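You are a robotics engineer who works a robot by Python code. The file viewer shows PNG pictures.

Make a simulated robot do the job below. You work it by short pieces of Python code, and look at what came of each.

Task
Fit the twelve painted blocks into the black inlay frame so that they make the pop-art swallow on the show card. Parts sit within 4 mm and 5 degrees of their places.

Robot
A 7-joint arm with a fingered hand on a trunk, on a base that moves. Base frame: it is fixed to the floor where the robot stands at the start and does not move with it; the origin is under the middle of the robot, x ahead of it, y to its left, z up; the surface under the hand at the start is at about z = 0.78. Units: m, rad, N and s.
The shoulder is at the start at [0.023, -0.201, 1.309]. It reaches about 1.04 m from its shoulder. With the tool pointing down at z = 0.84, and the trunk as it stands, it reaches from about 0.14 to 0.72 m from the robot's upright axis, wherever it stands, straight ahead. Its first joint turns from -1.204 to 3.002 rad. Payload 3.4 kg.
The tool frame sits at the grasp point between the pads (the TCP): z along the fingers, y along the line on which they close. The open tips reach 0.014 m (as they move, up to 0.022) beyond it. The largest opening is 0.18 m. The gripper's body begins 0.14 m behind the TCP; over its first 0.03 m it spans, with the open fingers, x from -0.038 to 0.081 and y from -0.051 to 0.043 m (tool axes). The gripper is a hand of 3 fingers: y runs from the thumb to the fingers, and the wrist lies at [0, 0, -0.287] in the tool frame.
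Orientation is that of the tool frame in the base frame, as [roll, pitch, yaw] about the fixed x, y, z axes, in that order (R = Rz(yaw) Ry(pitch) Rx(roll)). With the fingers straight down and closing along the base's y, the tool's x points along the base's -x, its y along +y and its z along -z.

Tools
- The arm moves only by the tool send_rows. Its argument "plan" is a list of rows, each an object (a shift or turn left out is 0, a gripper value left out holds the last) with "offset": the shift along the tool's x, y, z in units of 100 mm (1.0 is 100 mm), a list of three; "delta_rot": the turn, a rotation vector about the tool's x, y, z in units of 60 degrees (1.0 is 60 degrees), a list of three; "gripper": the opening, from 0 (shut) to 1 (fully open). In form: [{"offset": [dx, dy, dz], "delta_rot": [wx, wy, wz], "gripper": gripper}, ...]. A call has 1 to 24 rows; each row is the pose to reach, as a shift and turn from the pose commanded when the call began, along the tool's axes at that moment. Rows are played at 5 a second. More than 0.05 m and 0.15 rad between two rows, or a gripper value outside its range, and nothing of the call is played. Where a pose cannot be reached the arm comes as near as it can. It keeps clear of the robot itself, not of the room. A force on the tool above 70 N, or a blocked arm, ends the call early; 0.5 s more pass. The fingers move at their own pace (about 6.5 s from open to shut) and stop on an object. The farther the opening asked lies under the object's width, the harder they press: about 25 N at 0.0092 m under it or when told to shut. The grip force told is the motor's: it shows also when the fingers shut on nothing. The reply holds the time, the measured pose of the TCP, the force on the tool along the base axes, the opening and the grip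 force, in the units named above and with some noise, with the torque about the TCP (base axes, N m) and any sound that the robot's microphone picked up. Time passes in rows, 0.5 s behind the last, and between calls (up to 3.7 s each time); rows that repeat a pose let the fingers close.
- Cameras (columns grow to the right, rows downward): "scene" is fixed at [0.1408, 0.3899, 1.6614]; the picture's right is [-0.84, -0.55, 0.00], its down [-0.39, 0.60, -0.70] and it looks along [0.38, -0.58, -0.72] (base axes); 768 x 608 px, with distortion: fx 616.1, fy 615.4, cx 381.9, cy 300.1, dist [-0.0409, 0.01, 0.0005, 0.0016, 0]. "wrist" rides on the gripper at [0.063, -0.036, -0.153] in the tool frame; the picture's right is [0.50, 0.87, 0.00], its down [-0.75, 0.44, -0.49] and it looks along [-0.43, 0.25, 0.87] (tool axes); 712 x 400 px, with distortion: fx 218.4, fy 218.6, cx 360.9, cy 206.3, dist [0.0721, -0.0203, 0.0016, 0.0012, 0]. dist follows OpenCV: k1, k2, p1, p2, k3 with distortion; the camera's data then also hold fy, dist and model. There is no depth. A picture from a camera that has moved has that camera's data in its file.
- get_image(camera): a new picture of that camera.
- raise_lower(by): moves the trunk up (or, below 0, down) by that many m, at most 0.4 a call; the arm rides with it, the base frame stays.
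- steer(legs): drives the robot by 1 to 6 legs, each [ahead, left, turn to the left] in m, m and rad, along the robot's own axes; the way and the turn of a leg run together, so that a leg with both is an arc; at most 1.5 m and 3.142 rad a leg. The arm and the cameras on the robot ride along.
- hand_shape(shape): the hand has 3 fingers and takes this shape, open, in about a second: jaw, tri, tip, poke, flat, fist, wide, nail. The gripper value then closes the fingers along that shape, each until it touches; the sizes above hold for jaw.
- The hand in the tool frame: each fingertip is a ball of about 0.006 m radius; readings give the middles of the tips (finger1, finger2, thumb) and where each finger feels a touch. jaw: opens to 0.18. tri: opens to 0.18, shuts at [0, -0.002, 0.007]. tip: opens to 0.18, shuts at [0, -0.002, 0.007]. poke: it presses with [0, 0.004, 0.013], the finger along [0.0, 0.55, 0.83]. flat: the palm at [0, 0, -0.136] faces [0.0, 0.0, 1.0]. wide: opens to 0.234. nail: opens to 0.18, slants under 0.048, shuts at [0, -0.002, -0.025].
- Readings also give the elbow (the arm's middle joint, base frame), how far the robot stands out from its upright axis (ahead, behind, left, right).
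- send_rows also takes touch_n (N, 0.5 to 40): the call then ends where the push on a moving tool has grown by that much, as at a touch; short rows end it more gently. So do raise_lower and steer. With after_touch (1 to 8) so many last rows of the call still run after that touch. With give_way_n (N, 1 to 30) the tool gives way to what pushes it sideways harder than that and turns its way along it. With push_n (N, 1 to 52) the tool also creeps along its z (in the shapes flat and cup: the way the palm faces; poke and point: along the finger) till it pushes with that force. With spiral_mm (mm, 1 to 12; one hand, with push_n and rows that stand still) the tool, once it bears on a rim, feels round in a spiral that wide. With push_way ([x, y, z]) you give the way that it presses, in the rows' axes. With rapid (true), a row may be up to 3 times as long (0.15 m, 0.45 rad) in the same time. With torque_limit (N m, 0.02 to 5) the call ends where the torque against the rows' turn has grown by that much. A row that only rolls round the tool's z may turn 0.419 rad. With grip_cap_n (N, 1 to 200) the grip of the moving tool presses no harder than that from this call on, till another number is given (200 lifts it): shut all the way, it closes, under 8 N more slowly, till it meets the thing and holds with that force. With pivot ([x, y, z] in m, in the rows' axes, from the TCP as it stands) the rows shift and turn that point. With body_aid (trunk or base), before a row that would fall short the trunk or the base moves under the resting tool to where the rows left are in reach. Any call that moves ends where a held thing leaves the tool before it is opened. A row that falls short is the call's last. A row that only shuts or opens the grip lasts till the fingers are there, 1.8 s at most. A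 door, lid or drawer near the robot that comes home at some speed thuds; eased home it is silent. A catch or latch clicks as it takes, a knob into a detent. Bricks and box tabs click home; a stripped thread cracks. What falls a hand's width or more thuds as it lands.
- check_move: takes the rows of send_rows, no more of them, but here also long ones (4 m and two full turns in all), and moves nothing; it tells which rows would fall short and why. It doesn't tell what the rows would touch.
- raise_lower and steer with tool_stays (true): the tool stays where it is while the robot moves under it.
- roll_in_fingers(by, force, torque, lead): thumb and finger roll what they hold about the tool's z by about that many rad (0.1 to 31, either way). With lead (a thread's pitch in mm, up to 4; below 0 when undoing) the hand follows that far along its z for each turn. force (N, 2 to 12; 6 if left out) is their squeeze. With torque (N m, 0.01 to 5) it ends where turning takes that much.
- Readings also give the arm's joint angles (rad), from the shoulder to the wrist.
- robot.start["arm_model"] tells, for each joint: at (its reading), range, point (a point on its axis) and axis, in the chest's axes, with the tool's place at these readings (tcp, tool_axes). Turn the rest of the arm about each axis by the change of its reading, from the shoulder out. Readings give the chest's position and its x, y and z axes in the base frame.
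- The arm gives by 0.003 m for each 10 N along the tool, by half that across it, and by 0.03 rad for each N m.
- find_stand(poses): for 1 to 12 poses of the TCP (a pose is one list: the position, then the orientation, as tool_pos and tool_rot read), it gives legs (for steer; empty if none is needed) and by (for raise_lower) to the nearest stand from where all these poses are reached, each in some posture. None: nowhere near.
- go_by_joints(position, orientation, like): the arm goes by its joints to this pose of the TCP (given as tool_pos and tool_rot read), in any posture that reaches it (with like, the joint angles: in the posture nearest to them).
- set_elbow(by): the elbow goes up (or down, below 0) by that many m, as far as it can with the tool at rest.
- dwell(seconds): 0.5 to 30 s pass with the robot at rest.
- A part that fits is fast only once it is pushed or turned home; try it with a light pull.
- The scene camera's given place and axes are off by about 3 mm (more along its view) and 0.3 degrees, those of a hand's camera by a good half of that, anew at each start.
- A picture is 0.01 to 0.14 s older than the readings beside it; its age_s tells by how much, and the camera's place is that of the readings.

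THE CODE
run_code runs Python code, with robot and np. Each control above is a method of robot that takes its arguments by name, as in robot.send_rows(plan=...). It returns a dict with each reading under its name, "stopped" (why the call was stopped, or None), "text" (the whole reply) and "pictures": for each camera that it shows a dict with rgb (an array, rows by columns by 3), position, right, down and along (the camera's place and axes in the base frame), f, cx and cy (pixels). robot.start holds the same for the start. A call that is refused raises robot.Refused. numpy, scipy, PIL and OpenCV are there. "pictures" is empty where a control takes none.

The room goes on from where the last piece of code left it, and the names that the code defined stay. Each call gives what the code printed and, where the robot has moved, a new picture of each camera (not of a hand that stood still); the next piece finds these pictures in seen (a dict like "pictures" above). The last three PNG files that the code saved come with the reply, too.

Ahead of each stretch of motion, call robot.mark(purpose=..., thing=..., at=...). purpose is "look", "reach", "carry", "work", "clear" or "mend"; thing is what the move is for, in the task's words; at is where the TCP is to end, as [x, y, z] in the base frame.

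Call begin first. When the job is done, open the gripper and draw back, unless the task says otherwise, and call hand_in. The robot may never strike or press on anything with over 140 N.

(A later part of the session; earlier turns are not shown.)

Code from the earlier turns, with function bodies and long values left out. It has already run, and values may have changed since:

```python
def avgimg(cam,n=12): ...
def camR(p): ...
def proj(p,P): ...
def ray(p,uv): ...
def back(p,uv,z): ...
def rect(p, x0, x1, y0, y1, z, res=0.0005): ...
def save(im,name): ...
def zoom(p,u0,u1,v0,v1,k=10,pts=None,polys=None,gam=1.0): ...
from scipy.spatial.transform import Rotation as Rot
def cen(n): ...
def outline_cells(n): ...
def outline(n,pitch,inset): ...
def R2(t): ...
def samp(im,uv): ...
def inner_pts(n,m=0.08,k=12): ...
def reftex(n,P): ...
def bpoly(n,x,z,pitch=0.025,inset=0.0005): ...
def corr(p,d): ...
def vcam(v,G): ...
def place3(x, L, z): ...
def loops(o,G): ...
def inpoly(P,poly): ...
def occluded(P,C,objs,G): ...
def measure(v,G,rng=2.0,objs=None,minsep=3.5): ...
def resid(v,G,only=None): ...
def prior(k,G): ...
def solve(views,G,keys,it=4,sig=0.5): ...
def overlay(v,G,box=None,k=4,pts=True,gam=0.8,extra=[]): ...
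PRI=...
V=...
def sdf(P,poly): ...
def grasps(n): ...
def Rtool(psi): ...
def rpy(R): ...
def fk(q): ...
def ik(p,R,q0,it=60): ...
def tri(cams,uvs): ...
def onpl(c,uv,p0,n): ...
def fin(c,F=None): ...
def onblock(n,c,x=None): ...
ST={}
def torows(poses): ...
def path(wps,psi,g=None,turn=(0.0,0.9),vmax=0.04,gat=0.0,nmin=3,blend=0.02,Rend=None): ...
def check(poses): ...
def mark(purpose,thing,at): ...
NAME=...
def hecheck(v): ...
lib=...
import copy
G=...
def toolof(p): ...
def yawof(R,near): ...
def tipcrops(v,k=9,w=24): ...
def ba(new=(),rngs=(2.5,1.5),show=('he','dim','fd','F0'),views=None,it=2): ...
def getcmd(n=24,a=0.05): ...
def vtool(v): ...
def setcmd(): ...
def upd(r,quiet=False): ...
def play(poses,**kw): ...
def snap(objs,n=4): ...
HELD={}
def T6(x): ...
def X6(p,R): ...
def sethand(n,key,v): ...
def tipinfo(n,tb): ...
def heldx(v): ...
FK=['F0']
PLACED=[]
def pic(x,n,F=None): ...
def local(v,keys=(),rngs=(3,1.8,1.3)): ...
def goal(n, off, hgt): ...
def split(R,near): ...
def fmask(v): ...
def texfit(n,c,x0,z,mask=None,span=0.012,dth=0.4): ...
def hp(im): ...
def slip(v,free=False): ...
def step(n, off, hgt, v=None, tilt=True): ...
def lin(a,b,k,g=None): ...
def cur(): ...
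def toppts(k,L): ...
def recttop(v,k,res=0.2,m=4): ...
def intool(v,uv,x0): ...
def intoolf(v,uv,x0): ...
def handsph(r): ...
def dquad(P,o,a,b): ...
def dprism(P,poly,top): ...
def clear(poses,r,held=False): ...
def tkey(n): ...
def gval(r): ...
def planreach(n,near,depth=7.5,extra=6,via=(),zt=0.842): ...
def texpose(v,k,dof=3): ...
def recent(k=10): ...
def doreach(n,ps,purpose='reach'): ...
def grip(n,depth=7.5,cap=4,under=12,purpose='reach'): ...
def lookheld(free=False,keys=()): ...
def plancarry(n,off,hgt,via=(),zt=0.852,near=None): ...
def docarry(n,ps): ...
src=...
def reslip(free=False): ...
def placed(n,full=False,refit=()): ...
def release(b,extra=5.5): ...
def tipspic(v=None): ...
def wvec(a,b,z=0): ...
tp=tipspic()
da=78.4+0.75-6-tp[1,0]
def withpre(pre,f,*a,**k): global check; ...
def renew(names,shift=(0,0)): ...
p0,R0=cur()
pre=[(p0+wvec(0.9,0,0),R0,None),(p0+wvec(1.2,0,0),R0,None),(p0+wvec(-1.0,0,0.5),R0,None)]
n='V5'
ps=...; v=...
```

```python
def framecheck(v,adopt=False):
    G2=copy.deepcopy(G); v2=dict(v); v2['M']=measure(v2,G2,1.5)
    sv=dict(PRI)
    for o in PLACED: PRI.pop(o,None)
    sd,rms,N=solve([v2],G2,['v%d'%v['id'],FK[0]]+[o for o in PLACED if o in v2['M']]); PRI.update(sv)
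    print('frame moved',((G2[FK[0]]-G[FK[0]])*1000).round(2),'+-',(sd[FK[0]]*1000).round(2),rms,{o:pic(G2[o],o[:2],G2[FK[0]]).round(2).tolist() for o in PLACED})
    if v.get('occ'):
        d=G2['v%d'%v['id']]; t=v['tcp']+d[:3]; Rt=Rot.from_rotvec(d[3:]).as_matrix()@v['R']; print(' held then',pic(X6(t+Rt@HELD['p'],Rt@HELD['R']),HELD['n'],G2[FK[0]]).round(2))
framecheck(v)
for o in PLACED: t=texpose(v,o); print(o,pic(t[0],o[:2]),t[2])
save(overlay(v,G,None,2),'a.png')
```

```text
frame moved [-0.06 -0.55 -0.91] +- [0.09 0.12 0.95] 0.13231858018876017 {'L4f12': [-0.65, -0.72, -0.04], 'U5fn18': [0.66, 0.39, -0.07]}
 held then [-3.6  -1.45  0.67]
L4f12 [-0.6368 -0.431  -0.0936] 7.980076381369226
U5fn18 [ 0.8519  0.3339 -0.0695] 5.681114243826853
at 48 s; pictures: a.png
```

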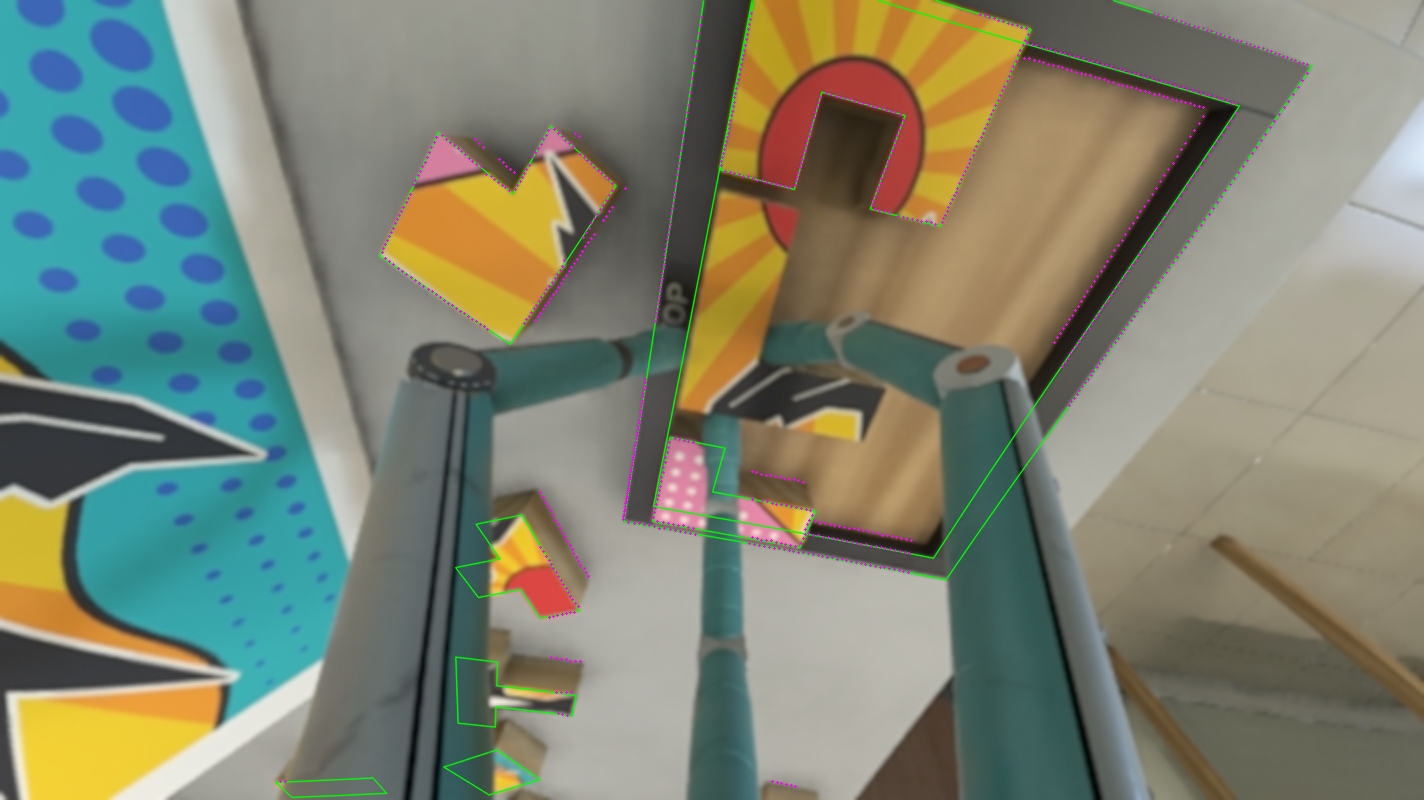

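```python
def newframe(v):
    old=FK[0]; F0=G[old].copy(); rel={o:pic(G[o],o[:2]) for o in PLACED}; k='F%d'%v['id']; G[k]=F0.copy(); FK[0]=k
    ren={o:o[:3]+'m%d'%v['id'] for o in PLACED}; PLACED[:]=[ren[o] for o in PLACED]; ren[old]=k
    v['objs']=[ren.get(o,o) for o in v['objs']]
    for _ in range(3):
        for o,r in rel.items():
            x=np.r_[fin(cen(o[:2])*26+r[:2],G[k]),G[k][2]+np.radians(r[2])]; PRI[ren[o]]=(x,np.array([1.5e-4,1.5e-4,3e-3])); G.setdefault(ren[o],x.copy())
        local(v,[k]+PLACED,(1.5,))
    print('frame shift',((G[k]-F0)*1000).round(2),{o:pic(G[o],o[:2]).round(2).tolist() for o in PLACED})
for w in V[18:20]:
    for o in list(w['M']):
        if o[0]=='F' or o[2]=='f': w['M'].pop(o)
newframe(v); reslip()
a=step(n,(-1.2,-1.2,0),6); b=step(n,(0.2,0.5,0),3.6)
mark('carry',NAME[n],b[0]); play(lin(cur(),a,2)+lin(a,b,2)); v=lookheld(); print(tipspic().round(1))
```

```text
local rms 0.135 N 950 [-0.72 -0.17  0.14  1.01  0.25 -2.2 ] +- [0.07 0.06 0.06 0.52 0.54 0.57]
local rms 0.137 N 952 [-0.77 -0.27  0.16  0.94  0.07 -1.66] +- [0.07 0.06 0.06 0.52 0.53 0.57]
local rms 0.136 N 953 [-0.8  -0.32  0.17  0.97 -0.02 -1.25] +- [0.07 0.06 0.06 0.52 0.53 0.57]
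frame shift [-0.1  -0.61 -0.91] {'L4fm20': [-0.56, -0.62, -0.18], 'U5fm20': [0.67, 0.37, -0.12]}
[ 0.1222 -0.402  -0.1498 12.0771 -7.025  11.129 ] [-3.6185 -1.4493  0.6771]
t: 49.3 | tool_pos: [0.4933, -0.4758, 0.8143] | tool_rot: [3.13, 0.003, -2.029] | wrist_force: [-0.5, 0.0, -1.0] | torque: [0.01, -0.01, 0.02] | opening: 0.0297 | grasp_force: 2.9 | fingertips: [[0.0193, 0.0119, 0.007], [-0.0182, 0.01, 0.0076], [0.0, -0.0195, 0.0075]] | touch: [[0.0153, 0.0091, 0.0069], [-0.013, 0.0083, 0.0063], [0.0007, -0.0153, 0.0073]] | joint angles: [0.616, 1.471, -1.133, 2.021, 1.255, -1.152, -2.087] | meas-cmd [ 0.1 -0.5 -0.5] [4. 0. 3.] | stopped: None
cam-tool minus reading mm [ 0.51 -0.34 -0.87] rot mrad [0.  2.  0.8]
local rms 0.150 N 871 [-0.54  0.87  0.43  1.15 -1.95 -1.57] +- [0.03 0.03 0.04 0.44 0.38 0.22]
slip mm/mrad [ 0.1  -0.43 -0.24 11.66 -5.05 11.13] res 2.5 free [ 0.08 -0.44 -0.31 11.34 -4.2  11.05]
held off place (a,b mm, deg) [ 0.42 -0.32  0.17] bottom over floor 3.9 tilt [5.6 3.1] vis-cmd [ 0.12  0.06 -0.98]
[[  4.8  46.2  18.6]
 [-30.4  59.2  18.2]
 [ -4.2  81.9  17.8]]
at 49 s; pictures: scene, wrist, b.png
```

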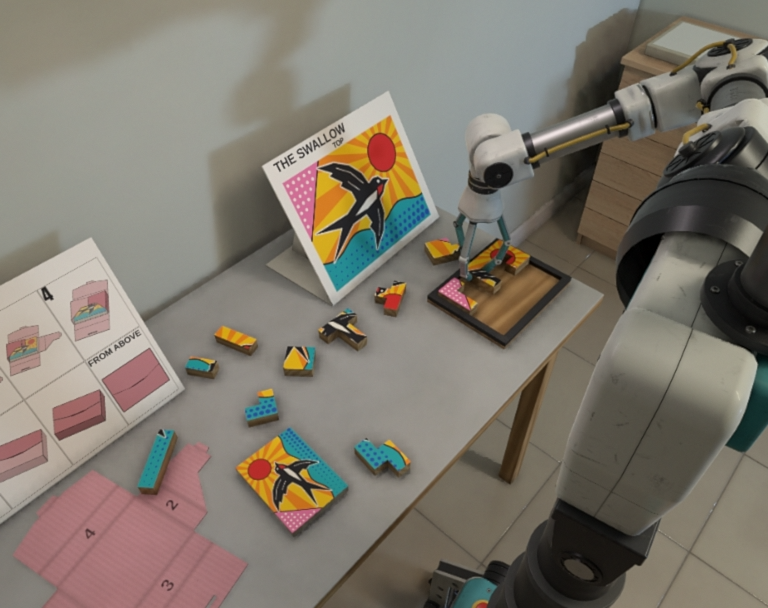

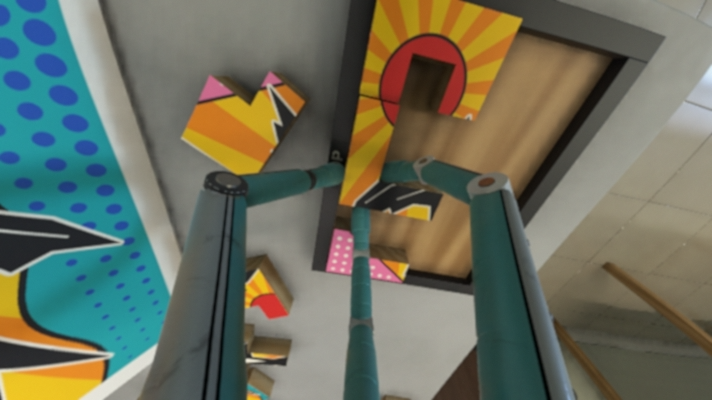

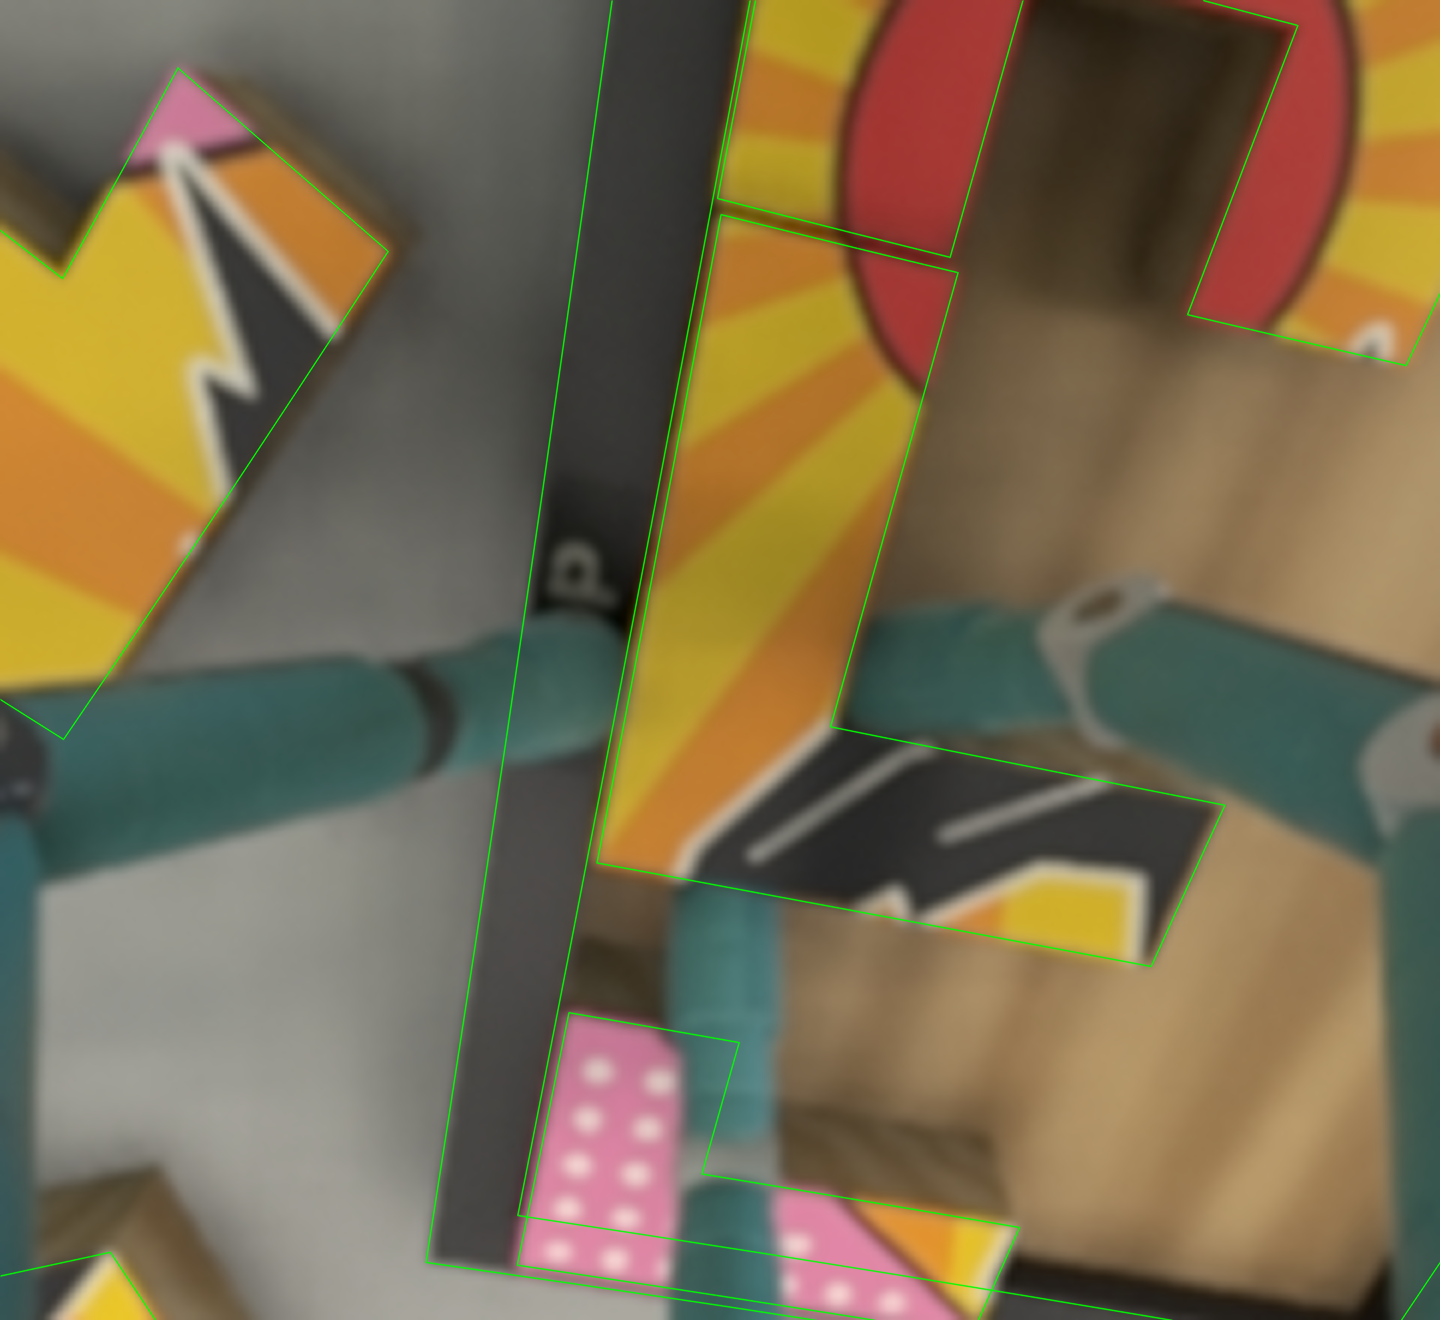

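```python
b=step(n,(0.1,0.85,0),3.1)
mark('carry',NAME[n],b[0]); play(lin(cur(),b,1)+release(b,7))
v=placed(n,True)
```

```text
t: 50.8 | tool_pos: [0.495, -0.4757, 0.8133] | tool_rot: [3.133, -0.001, -2.039] | wrist_force: [0.4, 0.6, -0.1] | mean force: [-0.29, -0.2, 0.2] | torque: [0.0, 0.0, 0.01] | opening: 0.045 | grasp_force: 0.1 | fingertips: [[0.0242, 0.0141, 0.0074], [-0.0246, 0.0145, 0.0064], [0.0, -0.0284, 0.007]] | joint angles: [0.616, 1.468, -1.133, 2.021, 1.243, -1.152, -2.07] | meas-cmd [ 0.6 -0.5 -0.8] [ 4.  3. -4.] | stopped: None
cam-tool minus reading mm [-0.17 -1.01 -1.8 ] rot mrad [-1.8 -3.5 -0.7]
local rms 0.148 N 1038 [0.24 1.36 1.44 1.85 0.01 1.11] +- [0.03 0.03 0.04 0.36 0.37 0.22]
L4fm20 kept  [-0.56 -0.62 -0.18] 61 | paint (array([-1.02, -0.71,  0.12]), array([0.06, 0.06, 0.11]), np.float64(7.9))
U5fm20 kept  [ 0.67  0.37 -0.12] 139 | paint (array([0.56, 0.42, 0.04]), array([0.04, 0.03, 0.09]), np.float64(6.0))
V5f22 edges [-0.02  0.61  0.19] 109 | paint (array([-0.03,  0.58,  0.08]), array([0.03, 0.02, 0.05]), np.float64(4.6))
rms 0.138 N 18826
   he [ 0.27  0.94  1.13  0.48  1.02 -1.5 ] +- [0.15 0.78 1.36 0.36 0.41 0.54]
   dim [780.36  21.97  26.01   0.39] +- [1.56 0.03 0.01 0.01]
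   fd [104.49  78.51  13.81  18.93   7.95] +- [0.05 0.04 0.02 0.08 0.08]
   F20 [  429.13  -475.42 -1725.65] +- [0.07 0.08 0.7 ]
   v22 [0.15 1.31 1.41 2.01 0.55 1.26] +- [0.15 0.15 0.14 0.53 0.55 0.55]
{'L4fm20': [-0.58, -0.64, -0.14], 'U5fm20': [0.67, 0.32, -0.09], 'V5f22': [-0.04, 0.56, 0.13]}
seat check 6dof [ 0.06 -0.21 -0.69  0.43 -1.33 -0.75] +- [0.06 0.1  1.13 0.29 5.19 3.11]
at 51 s; pictures: scene, wrist, b.png
```

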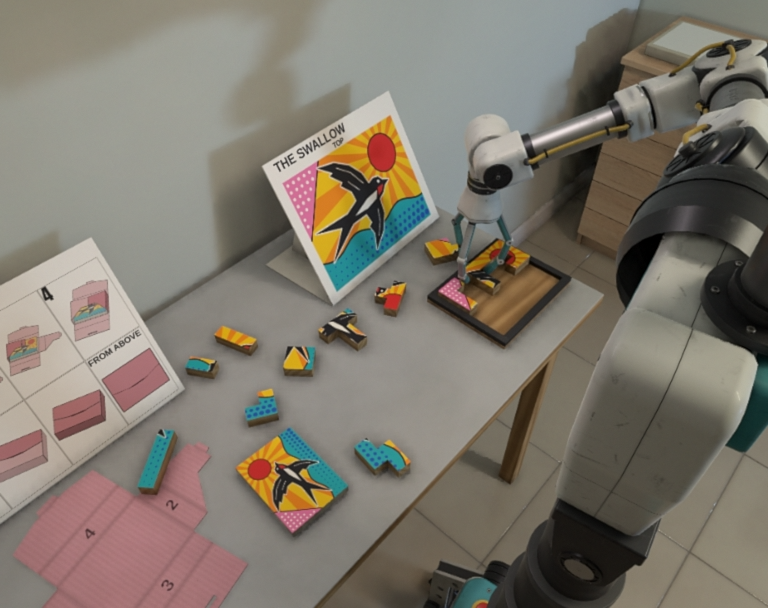

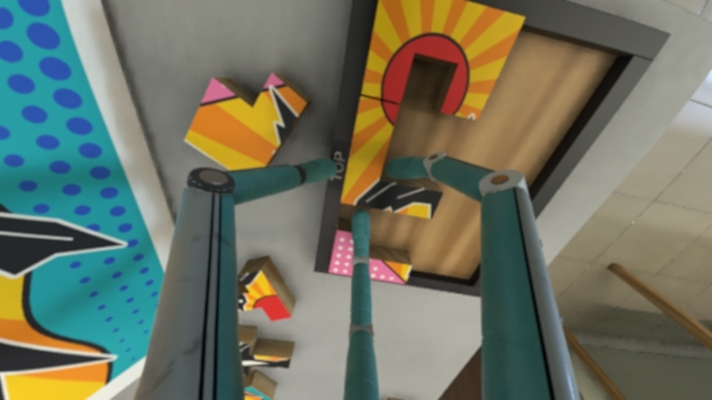

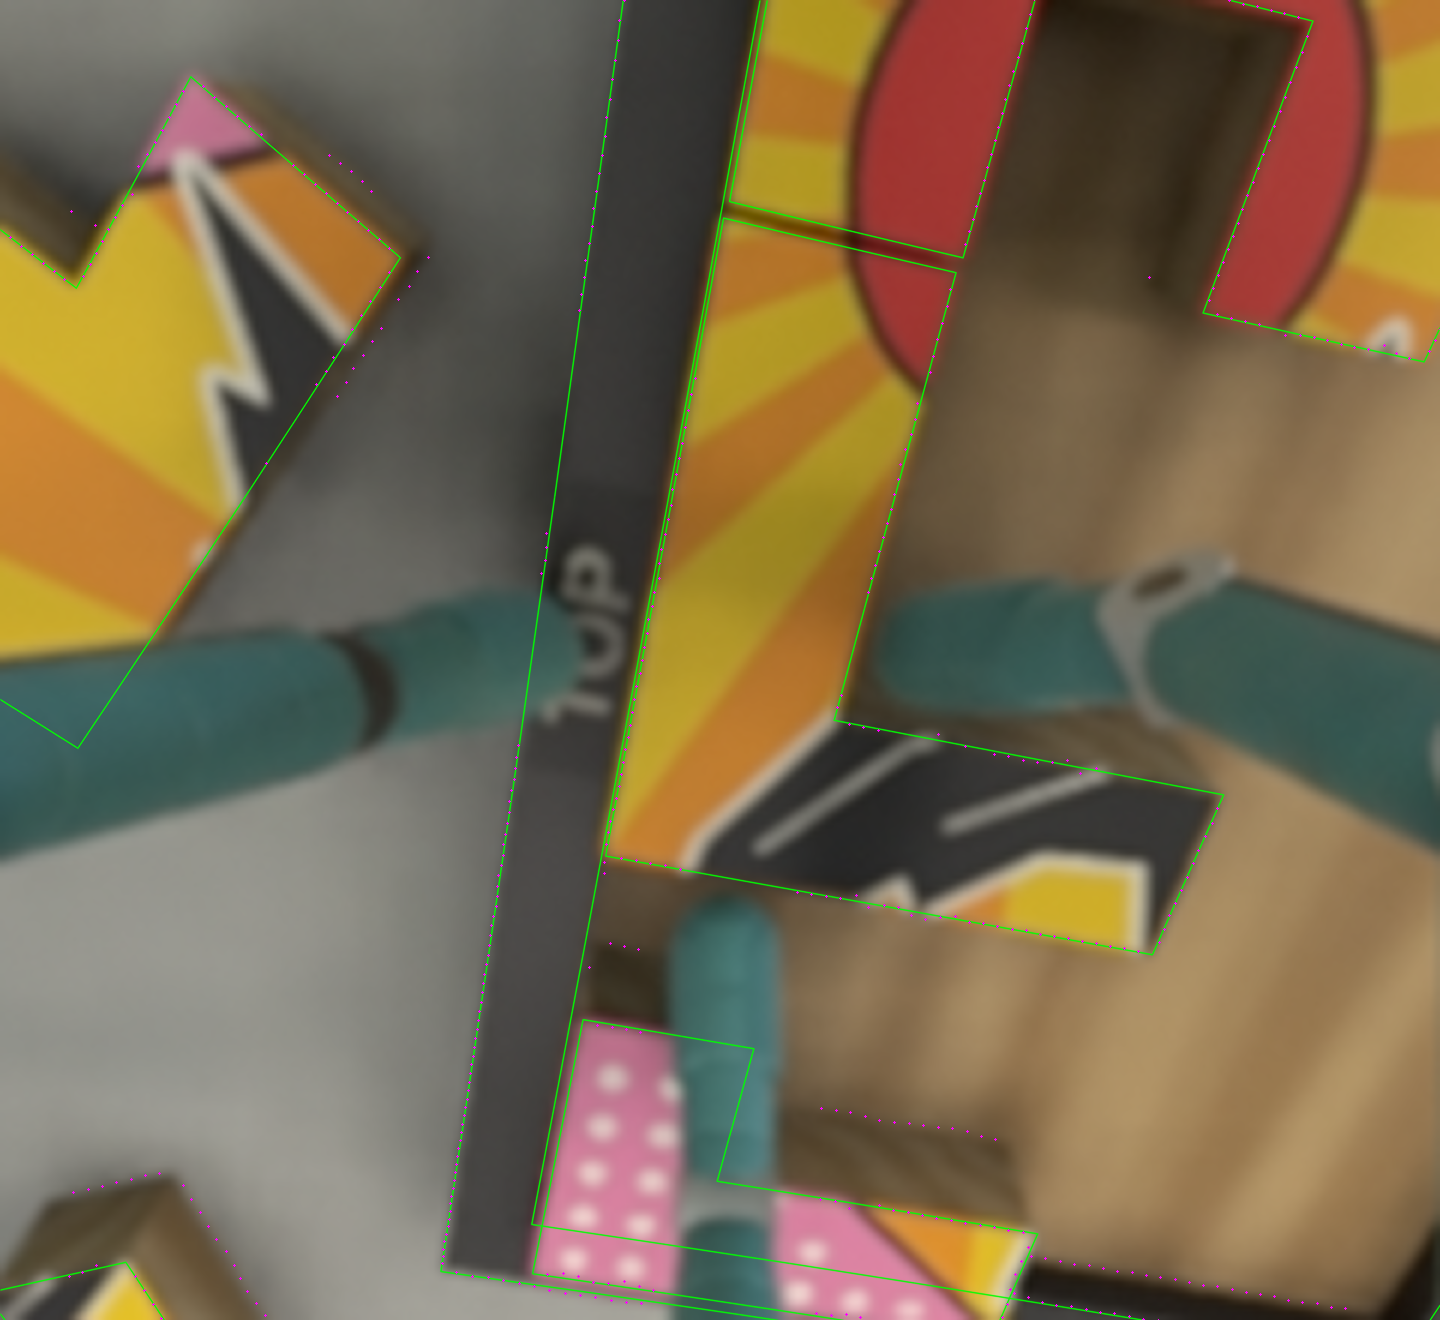

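```python
n='L3'; ps=planreach(n,-24,extra=6,zt=0.855)
v=doreach(n,ps)
grip(n,depth=7,cap=3.2)
ps=plancarry(n,(-2,2,0),14,zt=0.852)
```

```text
target [0.6257 0.0043 0.8029] psi -24.2
clearance mm {'L3t': 4.2, 'L4fm20': 2.4, 'V5f22': 3.2, 'rim': 3.1}
21 rows; every row is in reach
fingertips at the last pose, as now bent (base frame): [[0.608, 0.028, 0.795], [0.653, 0.008, 0.795], [0.614, -0.021, 0.795]]
t: 55.5 | tool_pos: [0.6243, 0.0049, 0.8022] | tool_rot: [3.14, 0.001, 2.723] | wrist_force: [0.7, 0.7, -0.2] | torque: [0.01, -0.02, -0.01] | opening: 0.045 | grasp_force: 0.1 | fingertips: [[0.0242, 0.0141, 0.0074], [-0.0246, 0.0145, 0.0064], [0.0003, -0.0292, 0.007]] | joint angles: [0.834, 0.339, -1.216, 1.717, 0.881, -1.707, 0.049] | meas-cmd [-1.4  0.6 -0.7] [ 1. -2.  3.] | stopped: None
cam-tool minus reading mm [ 0.29 -1.49 -0.44] rot mrad [-2.4  0.6 -1.3]
rms 0.142 N 19335
   he [ 0.24  0.95  1.14  0.56  0.93 -1.39] +- [0.15 0.78 1.36 0.35 0.4  0.52]
   dim [780.37  21.98  26.01   0.39] +- [1.56 0.03 0.01 0.01]
   L3t [  633.79     5.28 -2254.64] +- [0.25 0.21 1.58]
   v23 [ 0.37  0.08 -0.14  0.86 -0.48  1.37] +- [0.25 0.22 0.17 0.63 0.75 0.6 ]
tips in block (picture mm) [[82.0, -89.1, -8.2], [68.9, -42.1, -7.1], [117.6, -54.7, -7.7]] dist [11.5  9.5 14. ]
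centre err mm [-0.71 -0.97] tilt [-0.5 -1.5  0. ]
t: 56.7 | tool_pos: [0.6266, 0.0053, 0.8034] | tool_rot: [3.14, 0.001, 2.723] | wrist_force: [-0.6, -0.2, -0.2] | torque: [0.01, -0.01, -0.03] | opening: 0.0299 | grasp_force: 3.2 | fingertips: [[0.0177, 0.0098, 0.0068], [-0.0175, 0.0092, 0.0077], [-0.0006, -0.0208, 0.0071]] | touch: [[0.0139, 0.0092, 0.0064], [-0.0155, 0.009, 0.0083], [-0.0008, -0.0173, 0.007]] | joint angles: [0.836, 0.335, -1.216, 1.714, 0.881, -1.709, 0.049] | meas-cmd [ 0.2 -0.  -0.2] [ 1. -2.  3.] | stopped: None
cam-tool minus reading mm [-0.19  0.38 -0.08] rot mrad [-3.1  1.1 -2.8]
local rms 0.176 N 382 [-0.41 -0.54 -0.78  0.9  -0.06  0.98] +- [0.13 0.12 0.09 0.58 0.83 0.7 ]
moved by grip mm/mrad [-0.31  0.76 12.87] +- [0.06 0.05 3.17] res 2.0
  6dof [-0.08  0.01 -2.13  0.13 -5.74  1.5 ] +- [ 0.26  0.07  4.37  0.46  8.86 12.86] res 1.9
tips in block (picture mm) [[82.6, -81.2, -6.6], [74.4, -47.0, -7.5], [107.7, -55.9, -6.9]] dist [3.6 4.  4.1]
to [ 0.357  -0.5509  0.8257] 5.5
clearance mm {'held-rim': 5.1}
27 rows; every row is in reach
fingertips at the last pose, as now bent (base frame): [[0.339, -0.543, 0.818], [0.374, -0.539, 0.817], [0.359, -0.572, 0.818]]
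at 57 s; pictures: scene, wrist, a.png, b.png
```

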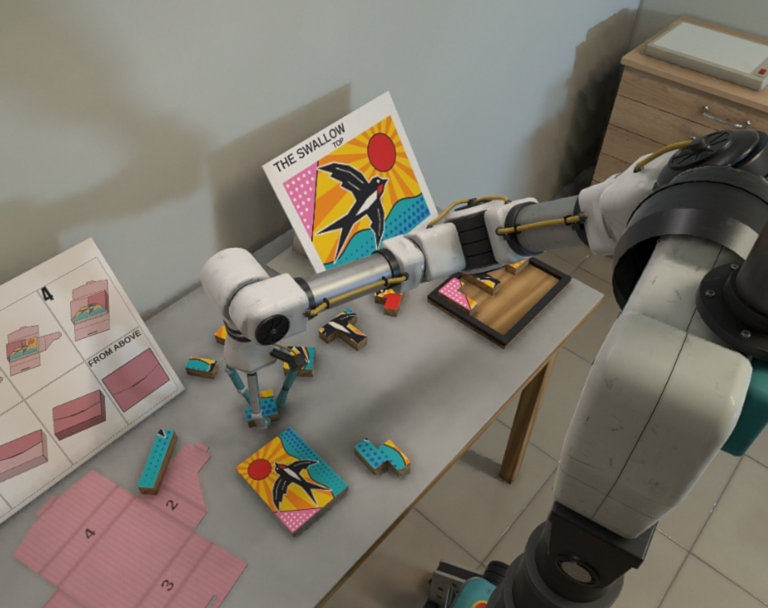

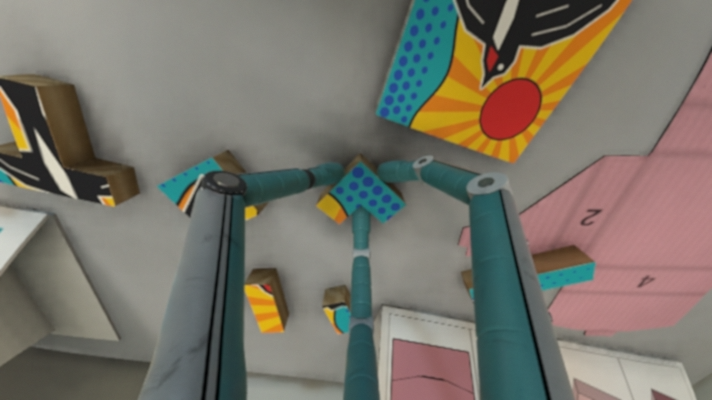

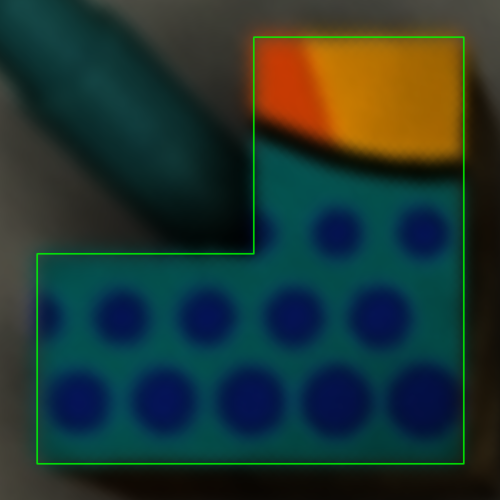

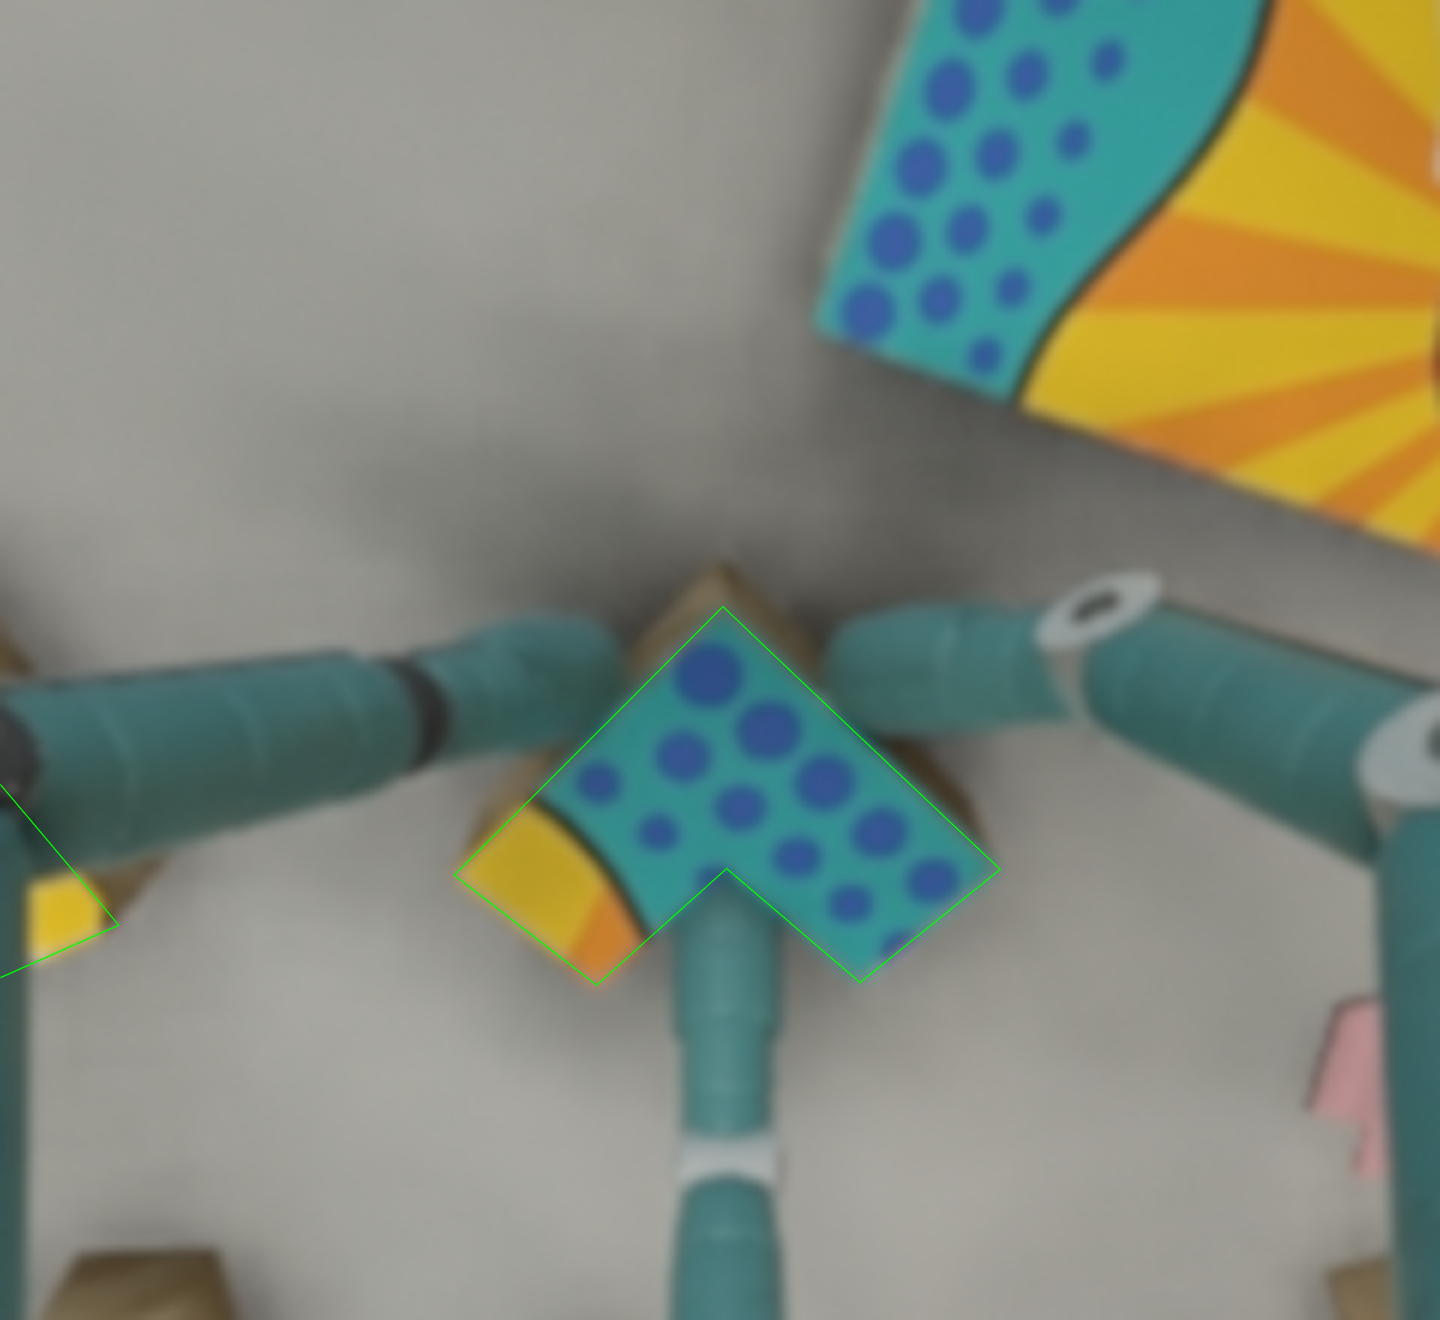

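```python
exec(src.replace('def path(','def path0(').replace('2*0.006*','2*acc*').replace('Rend=None','Rend=None,acc=0.006'))
def path(*a,**k):
    ps=path0(*a,**k)
    if len(ps)>24 and 'vmax' not in k:
        for vm,ac in[(.045,.006),(.049,.006),(.049,.007),(.049,.008)]:
            q=path0(*a,vmax=vm,acc=ac,**k)
            if len(q)<=24: return q
        return path0(*a,vmax=.048,**k)
    return ps
ps=plancarry(n,(-2,2,0),14,zt=0.846)
v=docarry(n,ps); framecheck(v)
```

```text
to [ 0.357  -0.5509  0.8257] 5.5
clearance mm {'held-rim': 5.1}
24 rows; every row is in reach
fingertips at the last pose, as now bent (base frame): [[0.339, -0.543, 0.818], [0.374, -0.539, 0.817], [0.359, -0.572, 0.818]]
t: 62.0 | tool_pos: [0.3572, -0.552, 0.8263] | tool_rot: [3.141, -0.001, -3.05] | wrist_force: [-0.2, 0.3, -0.1] | torque: [0.0, -0.03, -0.01] | opening: 0.0301 | grasp_force: 3.4 | fingertips: [[0.0177, 0.0098, 0.0068], [-0.0175, 0.0092, 0.0077], [-0.0006, -0.0208, 0.0071]] | touch: [[0.0135, 0.0089, 0.0071], [-0.0147, 0.0076, 0.0089], [-0.0013, -0.0171, 0.0065]] | joint angles: [0.361, 1.866, -1.218, 2.169, 1.279, -0.723, -1.159] | meas-cmd [ 0.2 -1.1  0.6] [ 1.  2. -4.] | stopped: None
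cam-tool minus reading mm [-0.58 -0.02 -1.63] rot mrad [-0.6 -2.3 -0.1]
local rms 0.165 N 509 [-0.16  0.38  0.52  0.    0.27  0.31] +- [0.14 0.1  0.19 0.41 0.69 0.63]
slip mm/mrad [-0.04  0.33 -0.09 -5.01  4.37 -2.68] res 1.6 free [-0.08  0.38 -0.2  -5.1   7.52 -1.67]
held off place (a,b mm, deg) [-1.19  1.91 -0.39] bottom over floor 14.6 tilt [5.8 4.2] vis-cmd [-0.56 -0.75 -0.48]
frame moved [ 0.15  0.33 -4.42] +- [0.3  0.28 3.43] 0.14690672326111304 {'L4fm20': [-0.64, -1.21, -0.28], 'U5fm20': [0.67, 0.65, 0.28], 'V5f22': [-0.08, 0.56, 0.28]}
 held then [-0.81  2.15 -0.16]
at 62 s; pictures: scene, wrist, b.png
```

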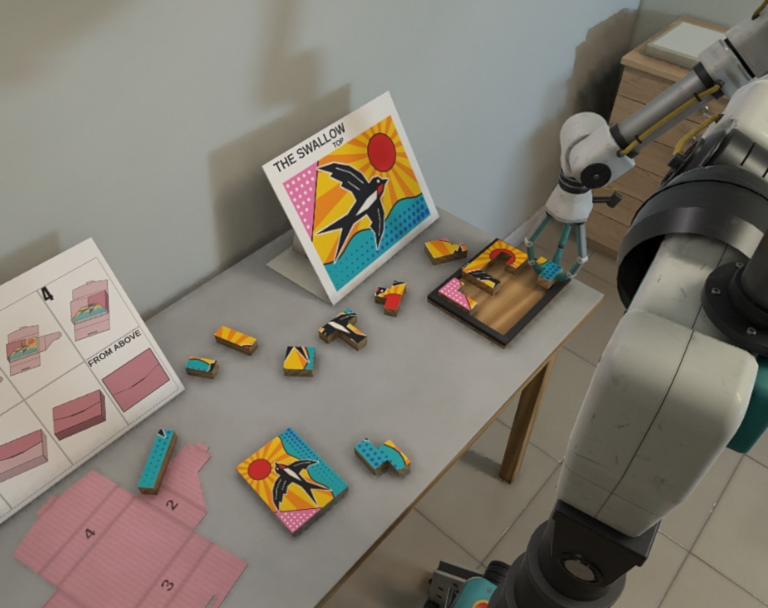

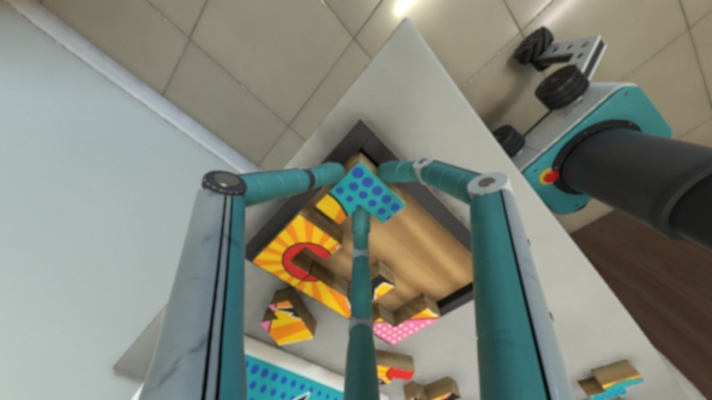

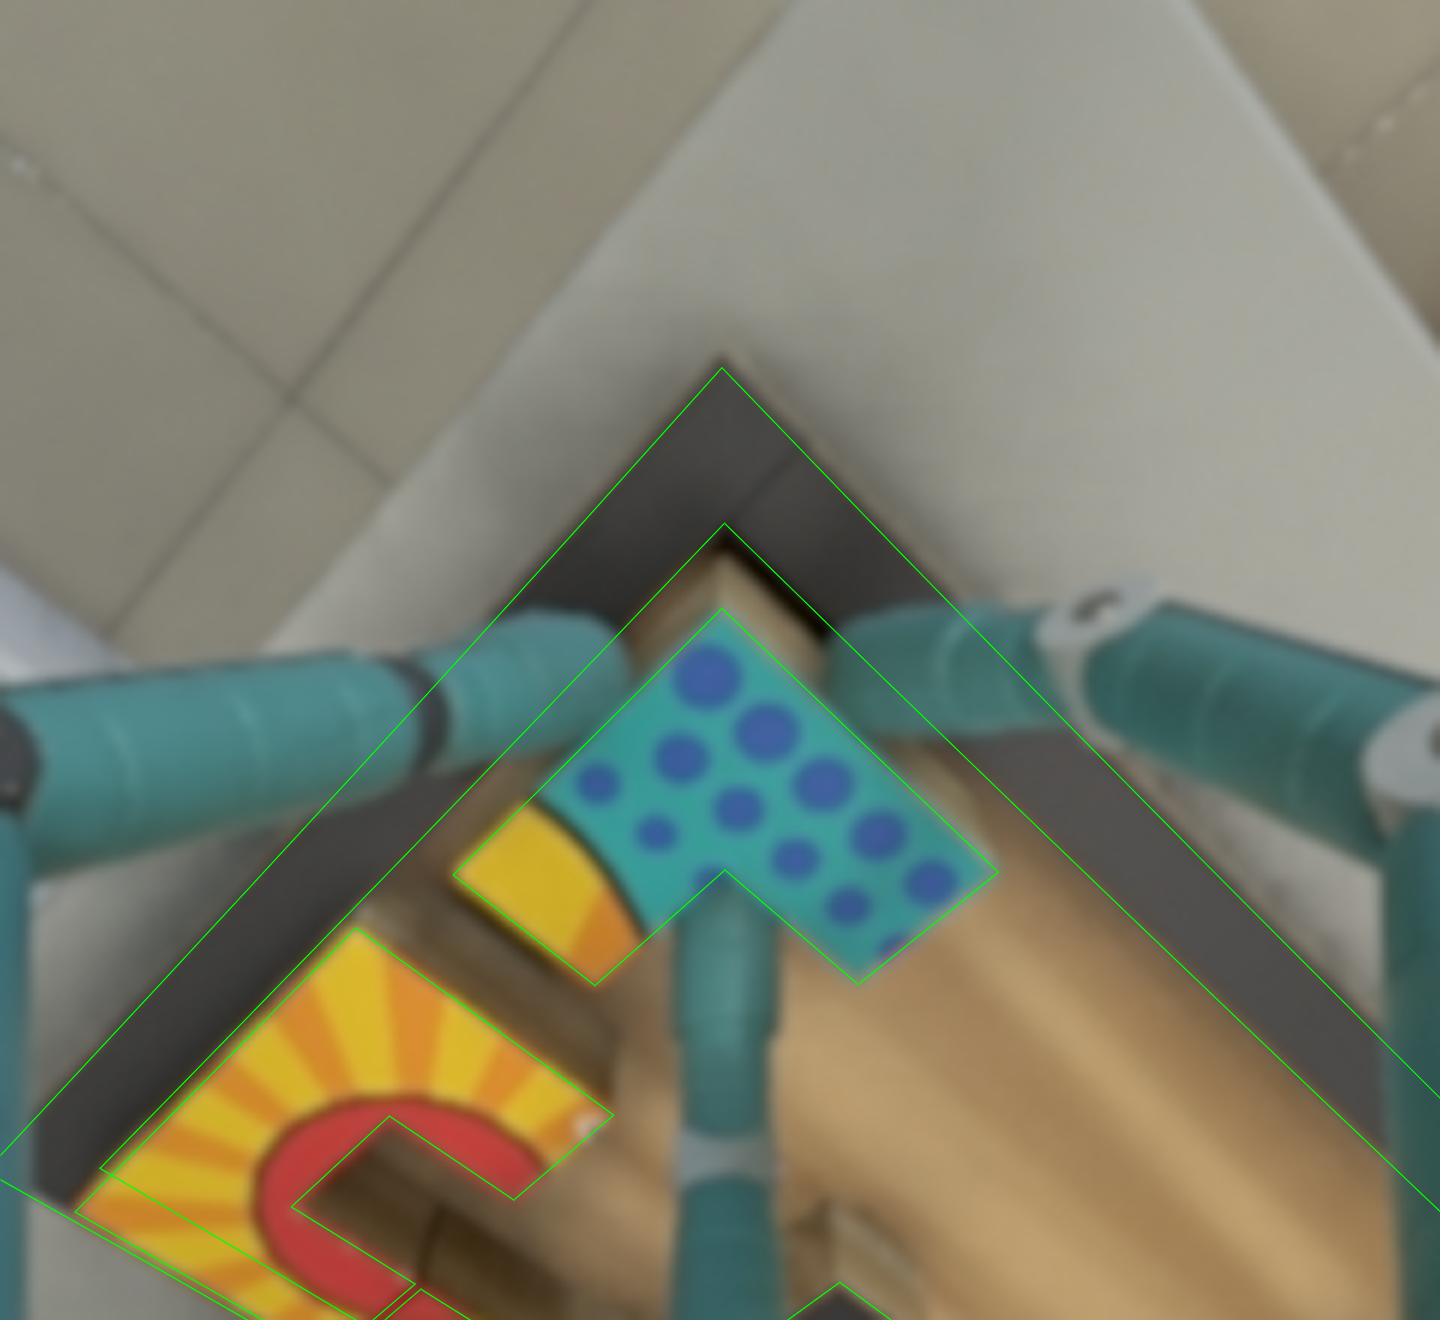

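```python
lib=lib.replace("ok&=(sep>minsep)|((sep<0.4)&(li%2==0))","ok&=(sep>minsep)|((sep<0.4)&(li%2==0))|(li==3)"); exec(lib)
a=step(n,(-1.0,1.2,0),6); b=step(n,(0.65,-0.8,0),3.0)
mark('carry',NAME[n],b[0]); play(lin(cur(),a,2)+lin(a,b,2)+release(b,7))
v=placed(n,True); framecheck(v); print(tipspic().round(1))
```

```text
t: 64.4 | tool_pos: [0.3536, -0.5517, 0.8134] | tool_rot: [-3.137, 0.002, -3.038] | wrist_force: [0.7, -0.3, 1.9] | mean force: [0.33, -0.27, 0.63] | torque: [0.02, 0.08, 0.01] | opening: 0.044 | grasp_force: 0.0 | fingertips: [[0.0249, 0.0142, 0.0068], [-0.0237, 0.0141, 0.0071], [-0.0003, -0.0266, 0.0065]] | touch: [[0.0251, 0.015, 0.0136], -, -] | joint angles: [0.349, 1.847, -1.237, 2.155, 1.237, -0.7, -1.145] | meas-cmd [-0.5  0.6 -0.6] [2. 3. 1.] | stopped: None
cam-tool minus reading mm [ 1.01 -0.33 -0.02] rot mrad [-2.3 -0.3 -1.9]
local rms 0.132 N 572 [-0.24 -1.3  -0.13  1.03 -1.27  1.01] +- [0.12 0.11 0.16 0.43 0.63 0.73]
L4fm20 kept  [-0.59 -0.65 -0.14] 76 | paint (array([-1.12, -0.58, -0.16]), array([0.1 , 0.09, 0.23]), np.float64(15.2))
U5fm20 kept  [ 0.66  0.31 -0.09] 112 | paint (array([ 0.53,  0.4 , -0.09]), array([0.07, 0.06, 0.15]), np.float64(3.8))
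V5f22 kept  [-0.05  0.55  0.12] 78 | paint (array([ 0.21,  0.56, -0.25]), array([0.09, 0.09, 0.13]), np.float64(8.2))
L3f26 edges [0.4  0.25 0.17] 79 | paint (array([0.39, 0.31, 0.27]), array([0.04, 0.06, 0.18]), np.float64(2.3))
rms 0.144 N 20797
   he [ 0.18  0.86  1.16  0.66  1.01 -1.44] +- [0.14 0.78 1.36 0.33 0.37 0.47]
   dim [780.37  21.99  26.01   0.39] +- [1.56 0.03 0.01 0.01]
   fd [104.52  78.54  13.74  18.99   7.94] +- [0.04 0.04 0.02 0.07 0.07]
   F20 [  429.17  -475.41 -1725.87] +- [0.06 0.07 0.61]
   v26 [-0.2  -1.2  -0.09  1.07 -1.16  1.03] +- [0.17 0.17 0.2  0.52 0.71 0.71]
{'L4fm20': [-0.6, -0.7, -0.16], 'U5fm20': [0.65, 0.3, -0.08], 'V5f22': [-0.05, 0.54, 0.13], 'L3f26': [0.43, 0.29, 0.23]}
seat check 6dof [-0.06 -0.05 -0.54  0.2  -3.96 -0.79] +- [ 0.21  0.16  4.26  0.45  9.65 11.76]
frame moved [0.25 0.56 1.82] +- [0.29 0.3  4.84] 0.12948923759988243 {'L4fm20': [-0.34, -0.59, -0.71], 'U5fm20': [0.82, 0.05, -0.33], 'V5f22': [0.14, 0.63, -0.2], 'L3f26': [0.3, 0.02, 0.01]}
[[ 81.1 -89.5  18. ]
 [ 68.8 -42.5  17.9]
 [114.1 -54.8  18.6]]
at 64 s; pictures: scene, wrist, b.png
```

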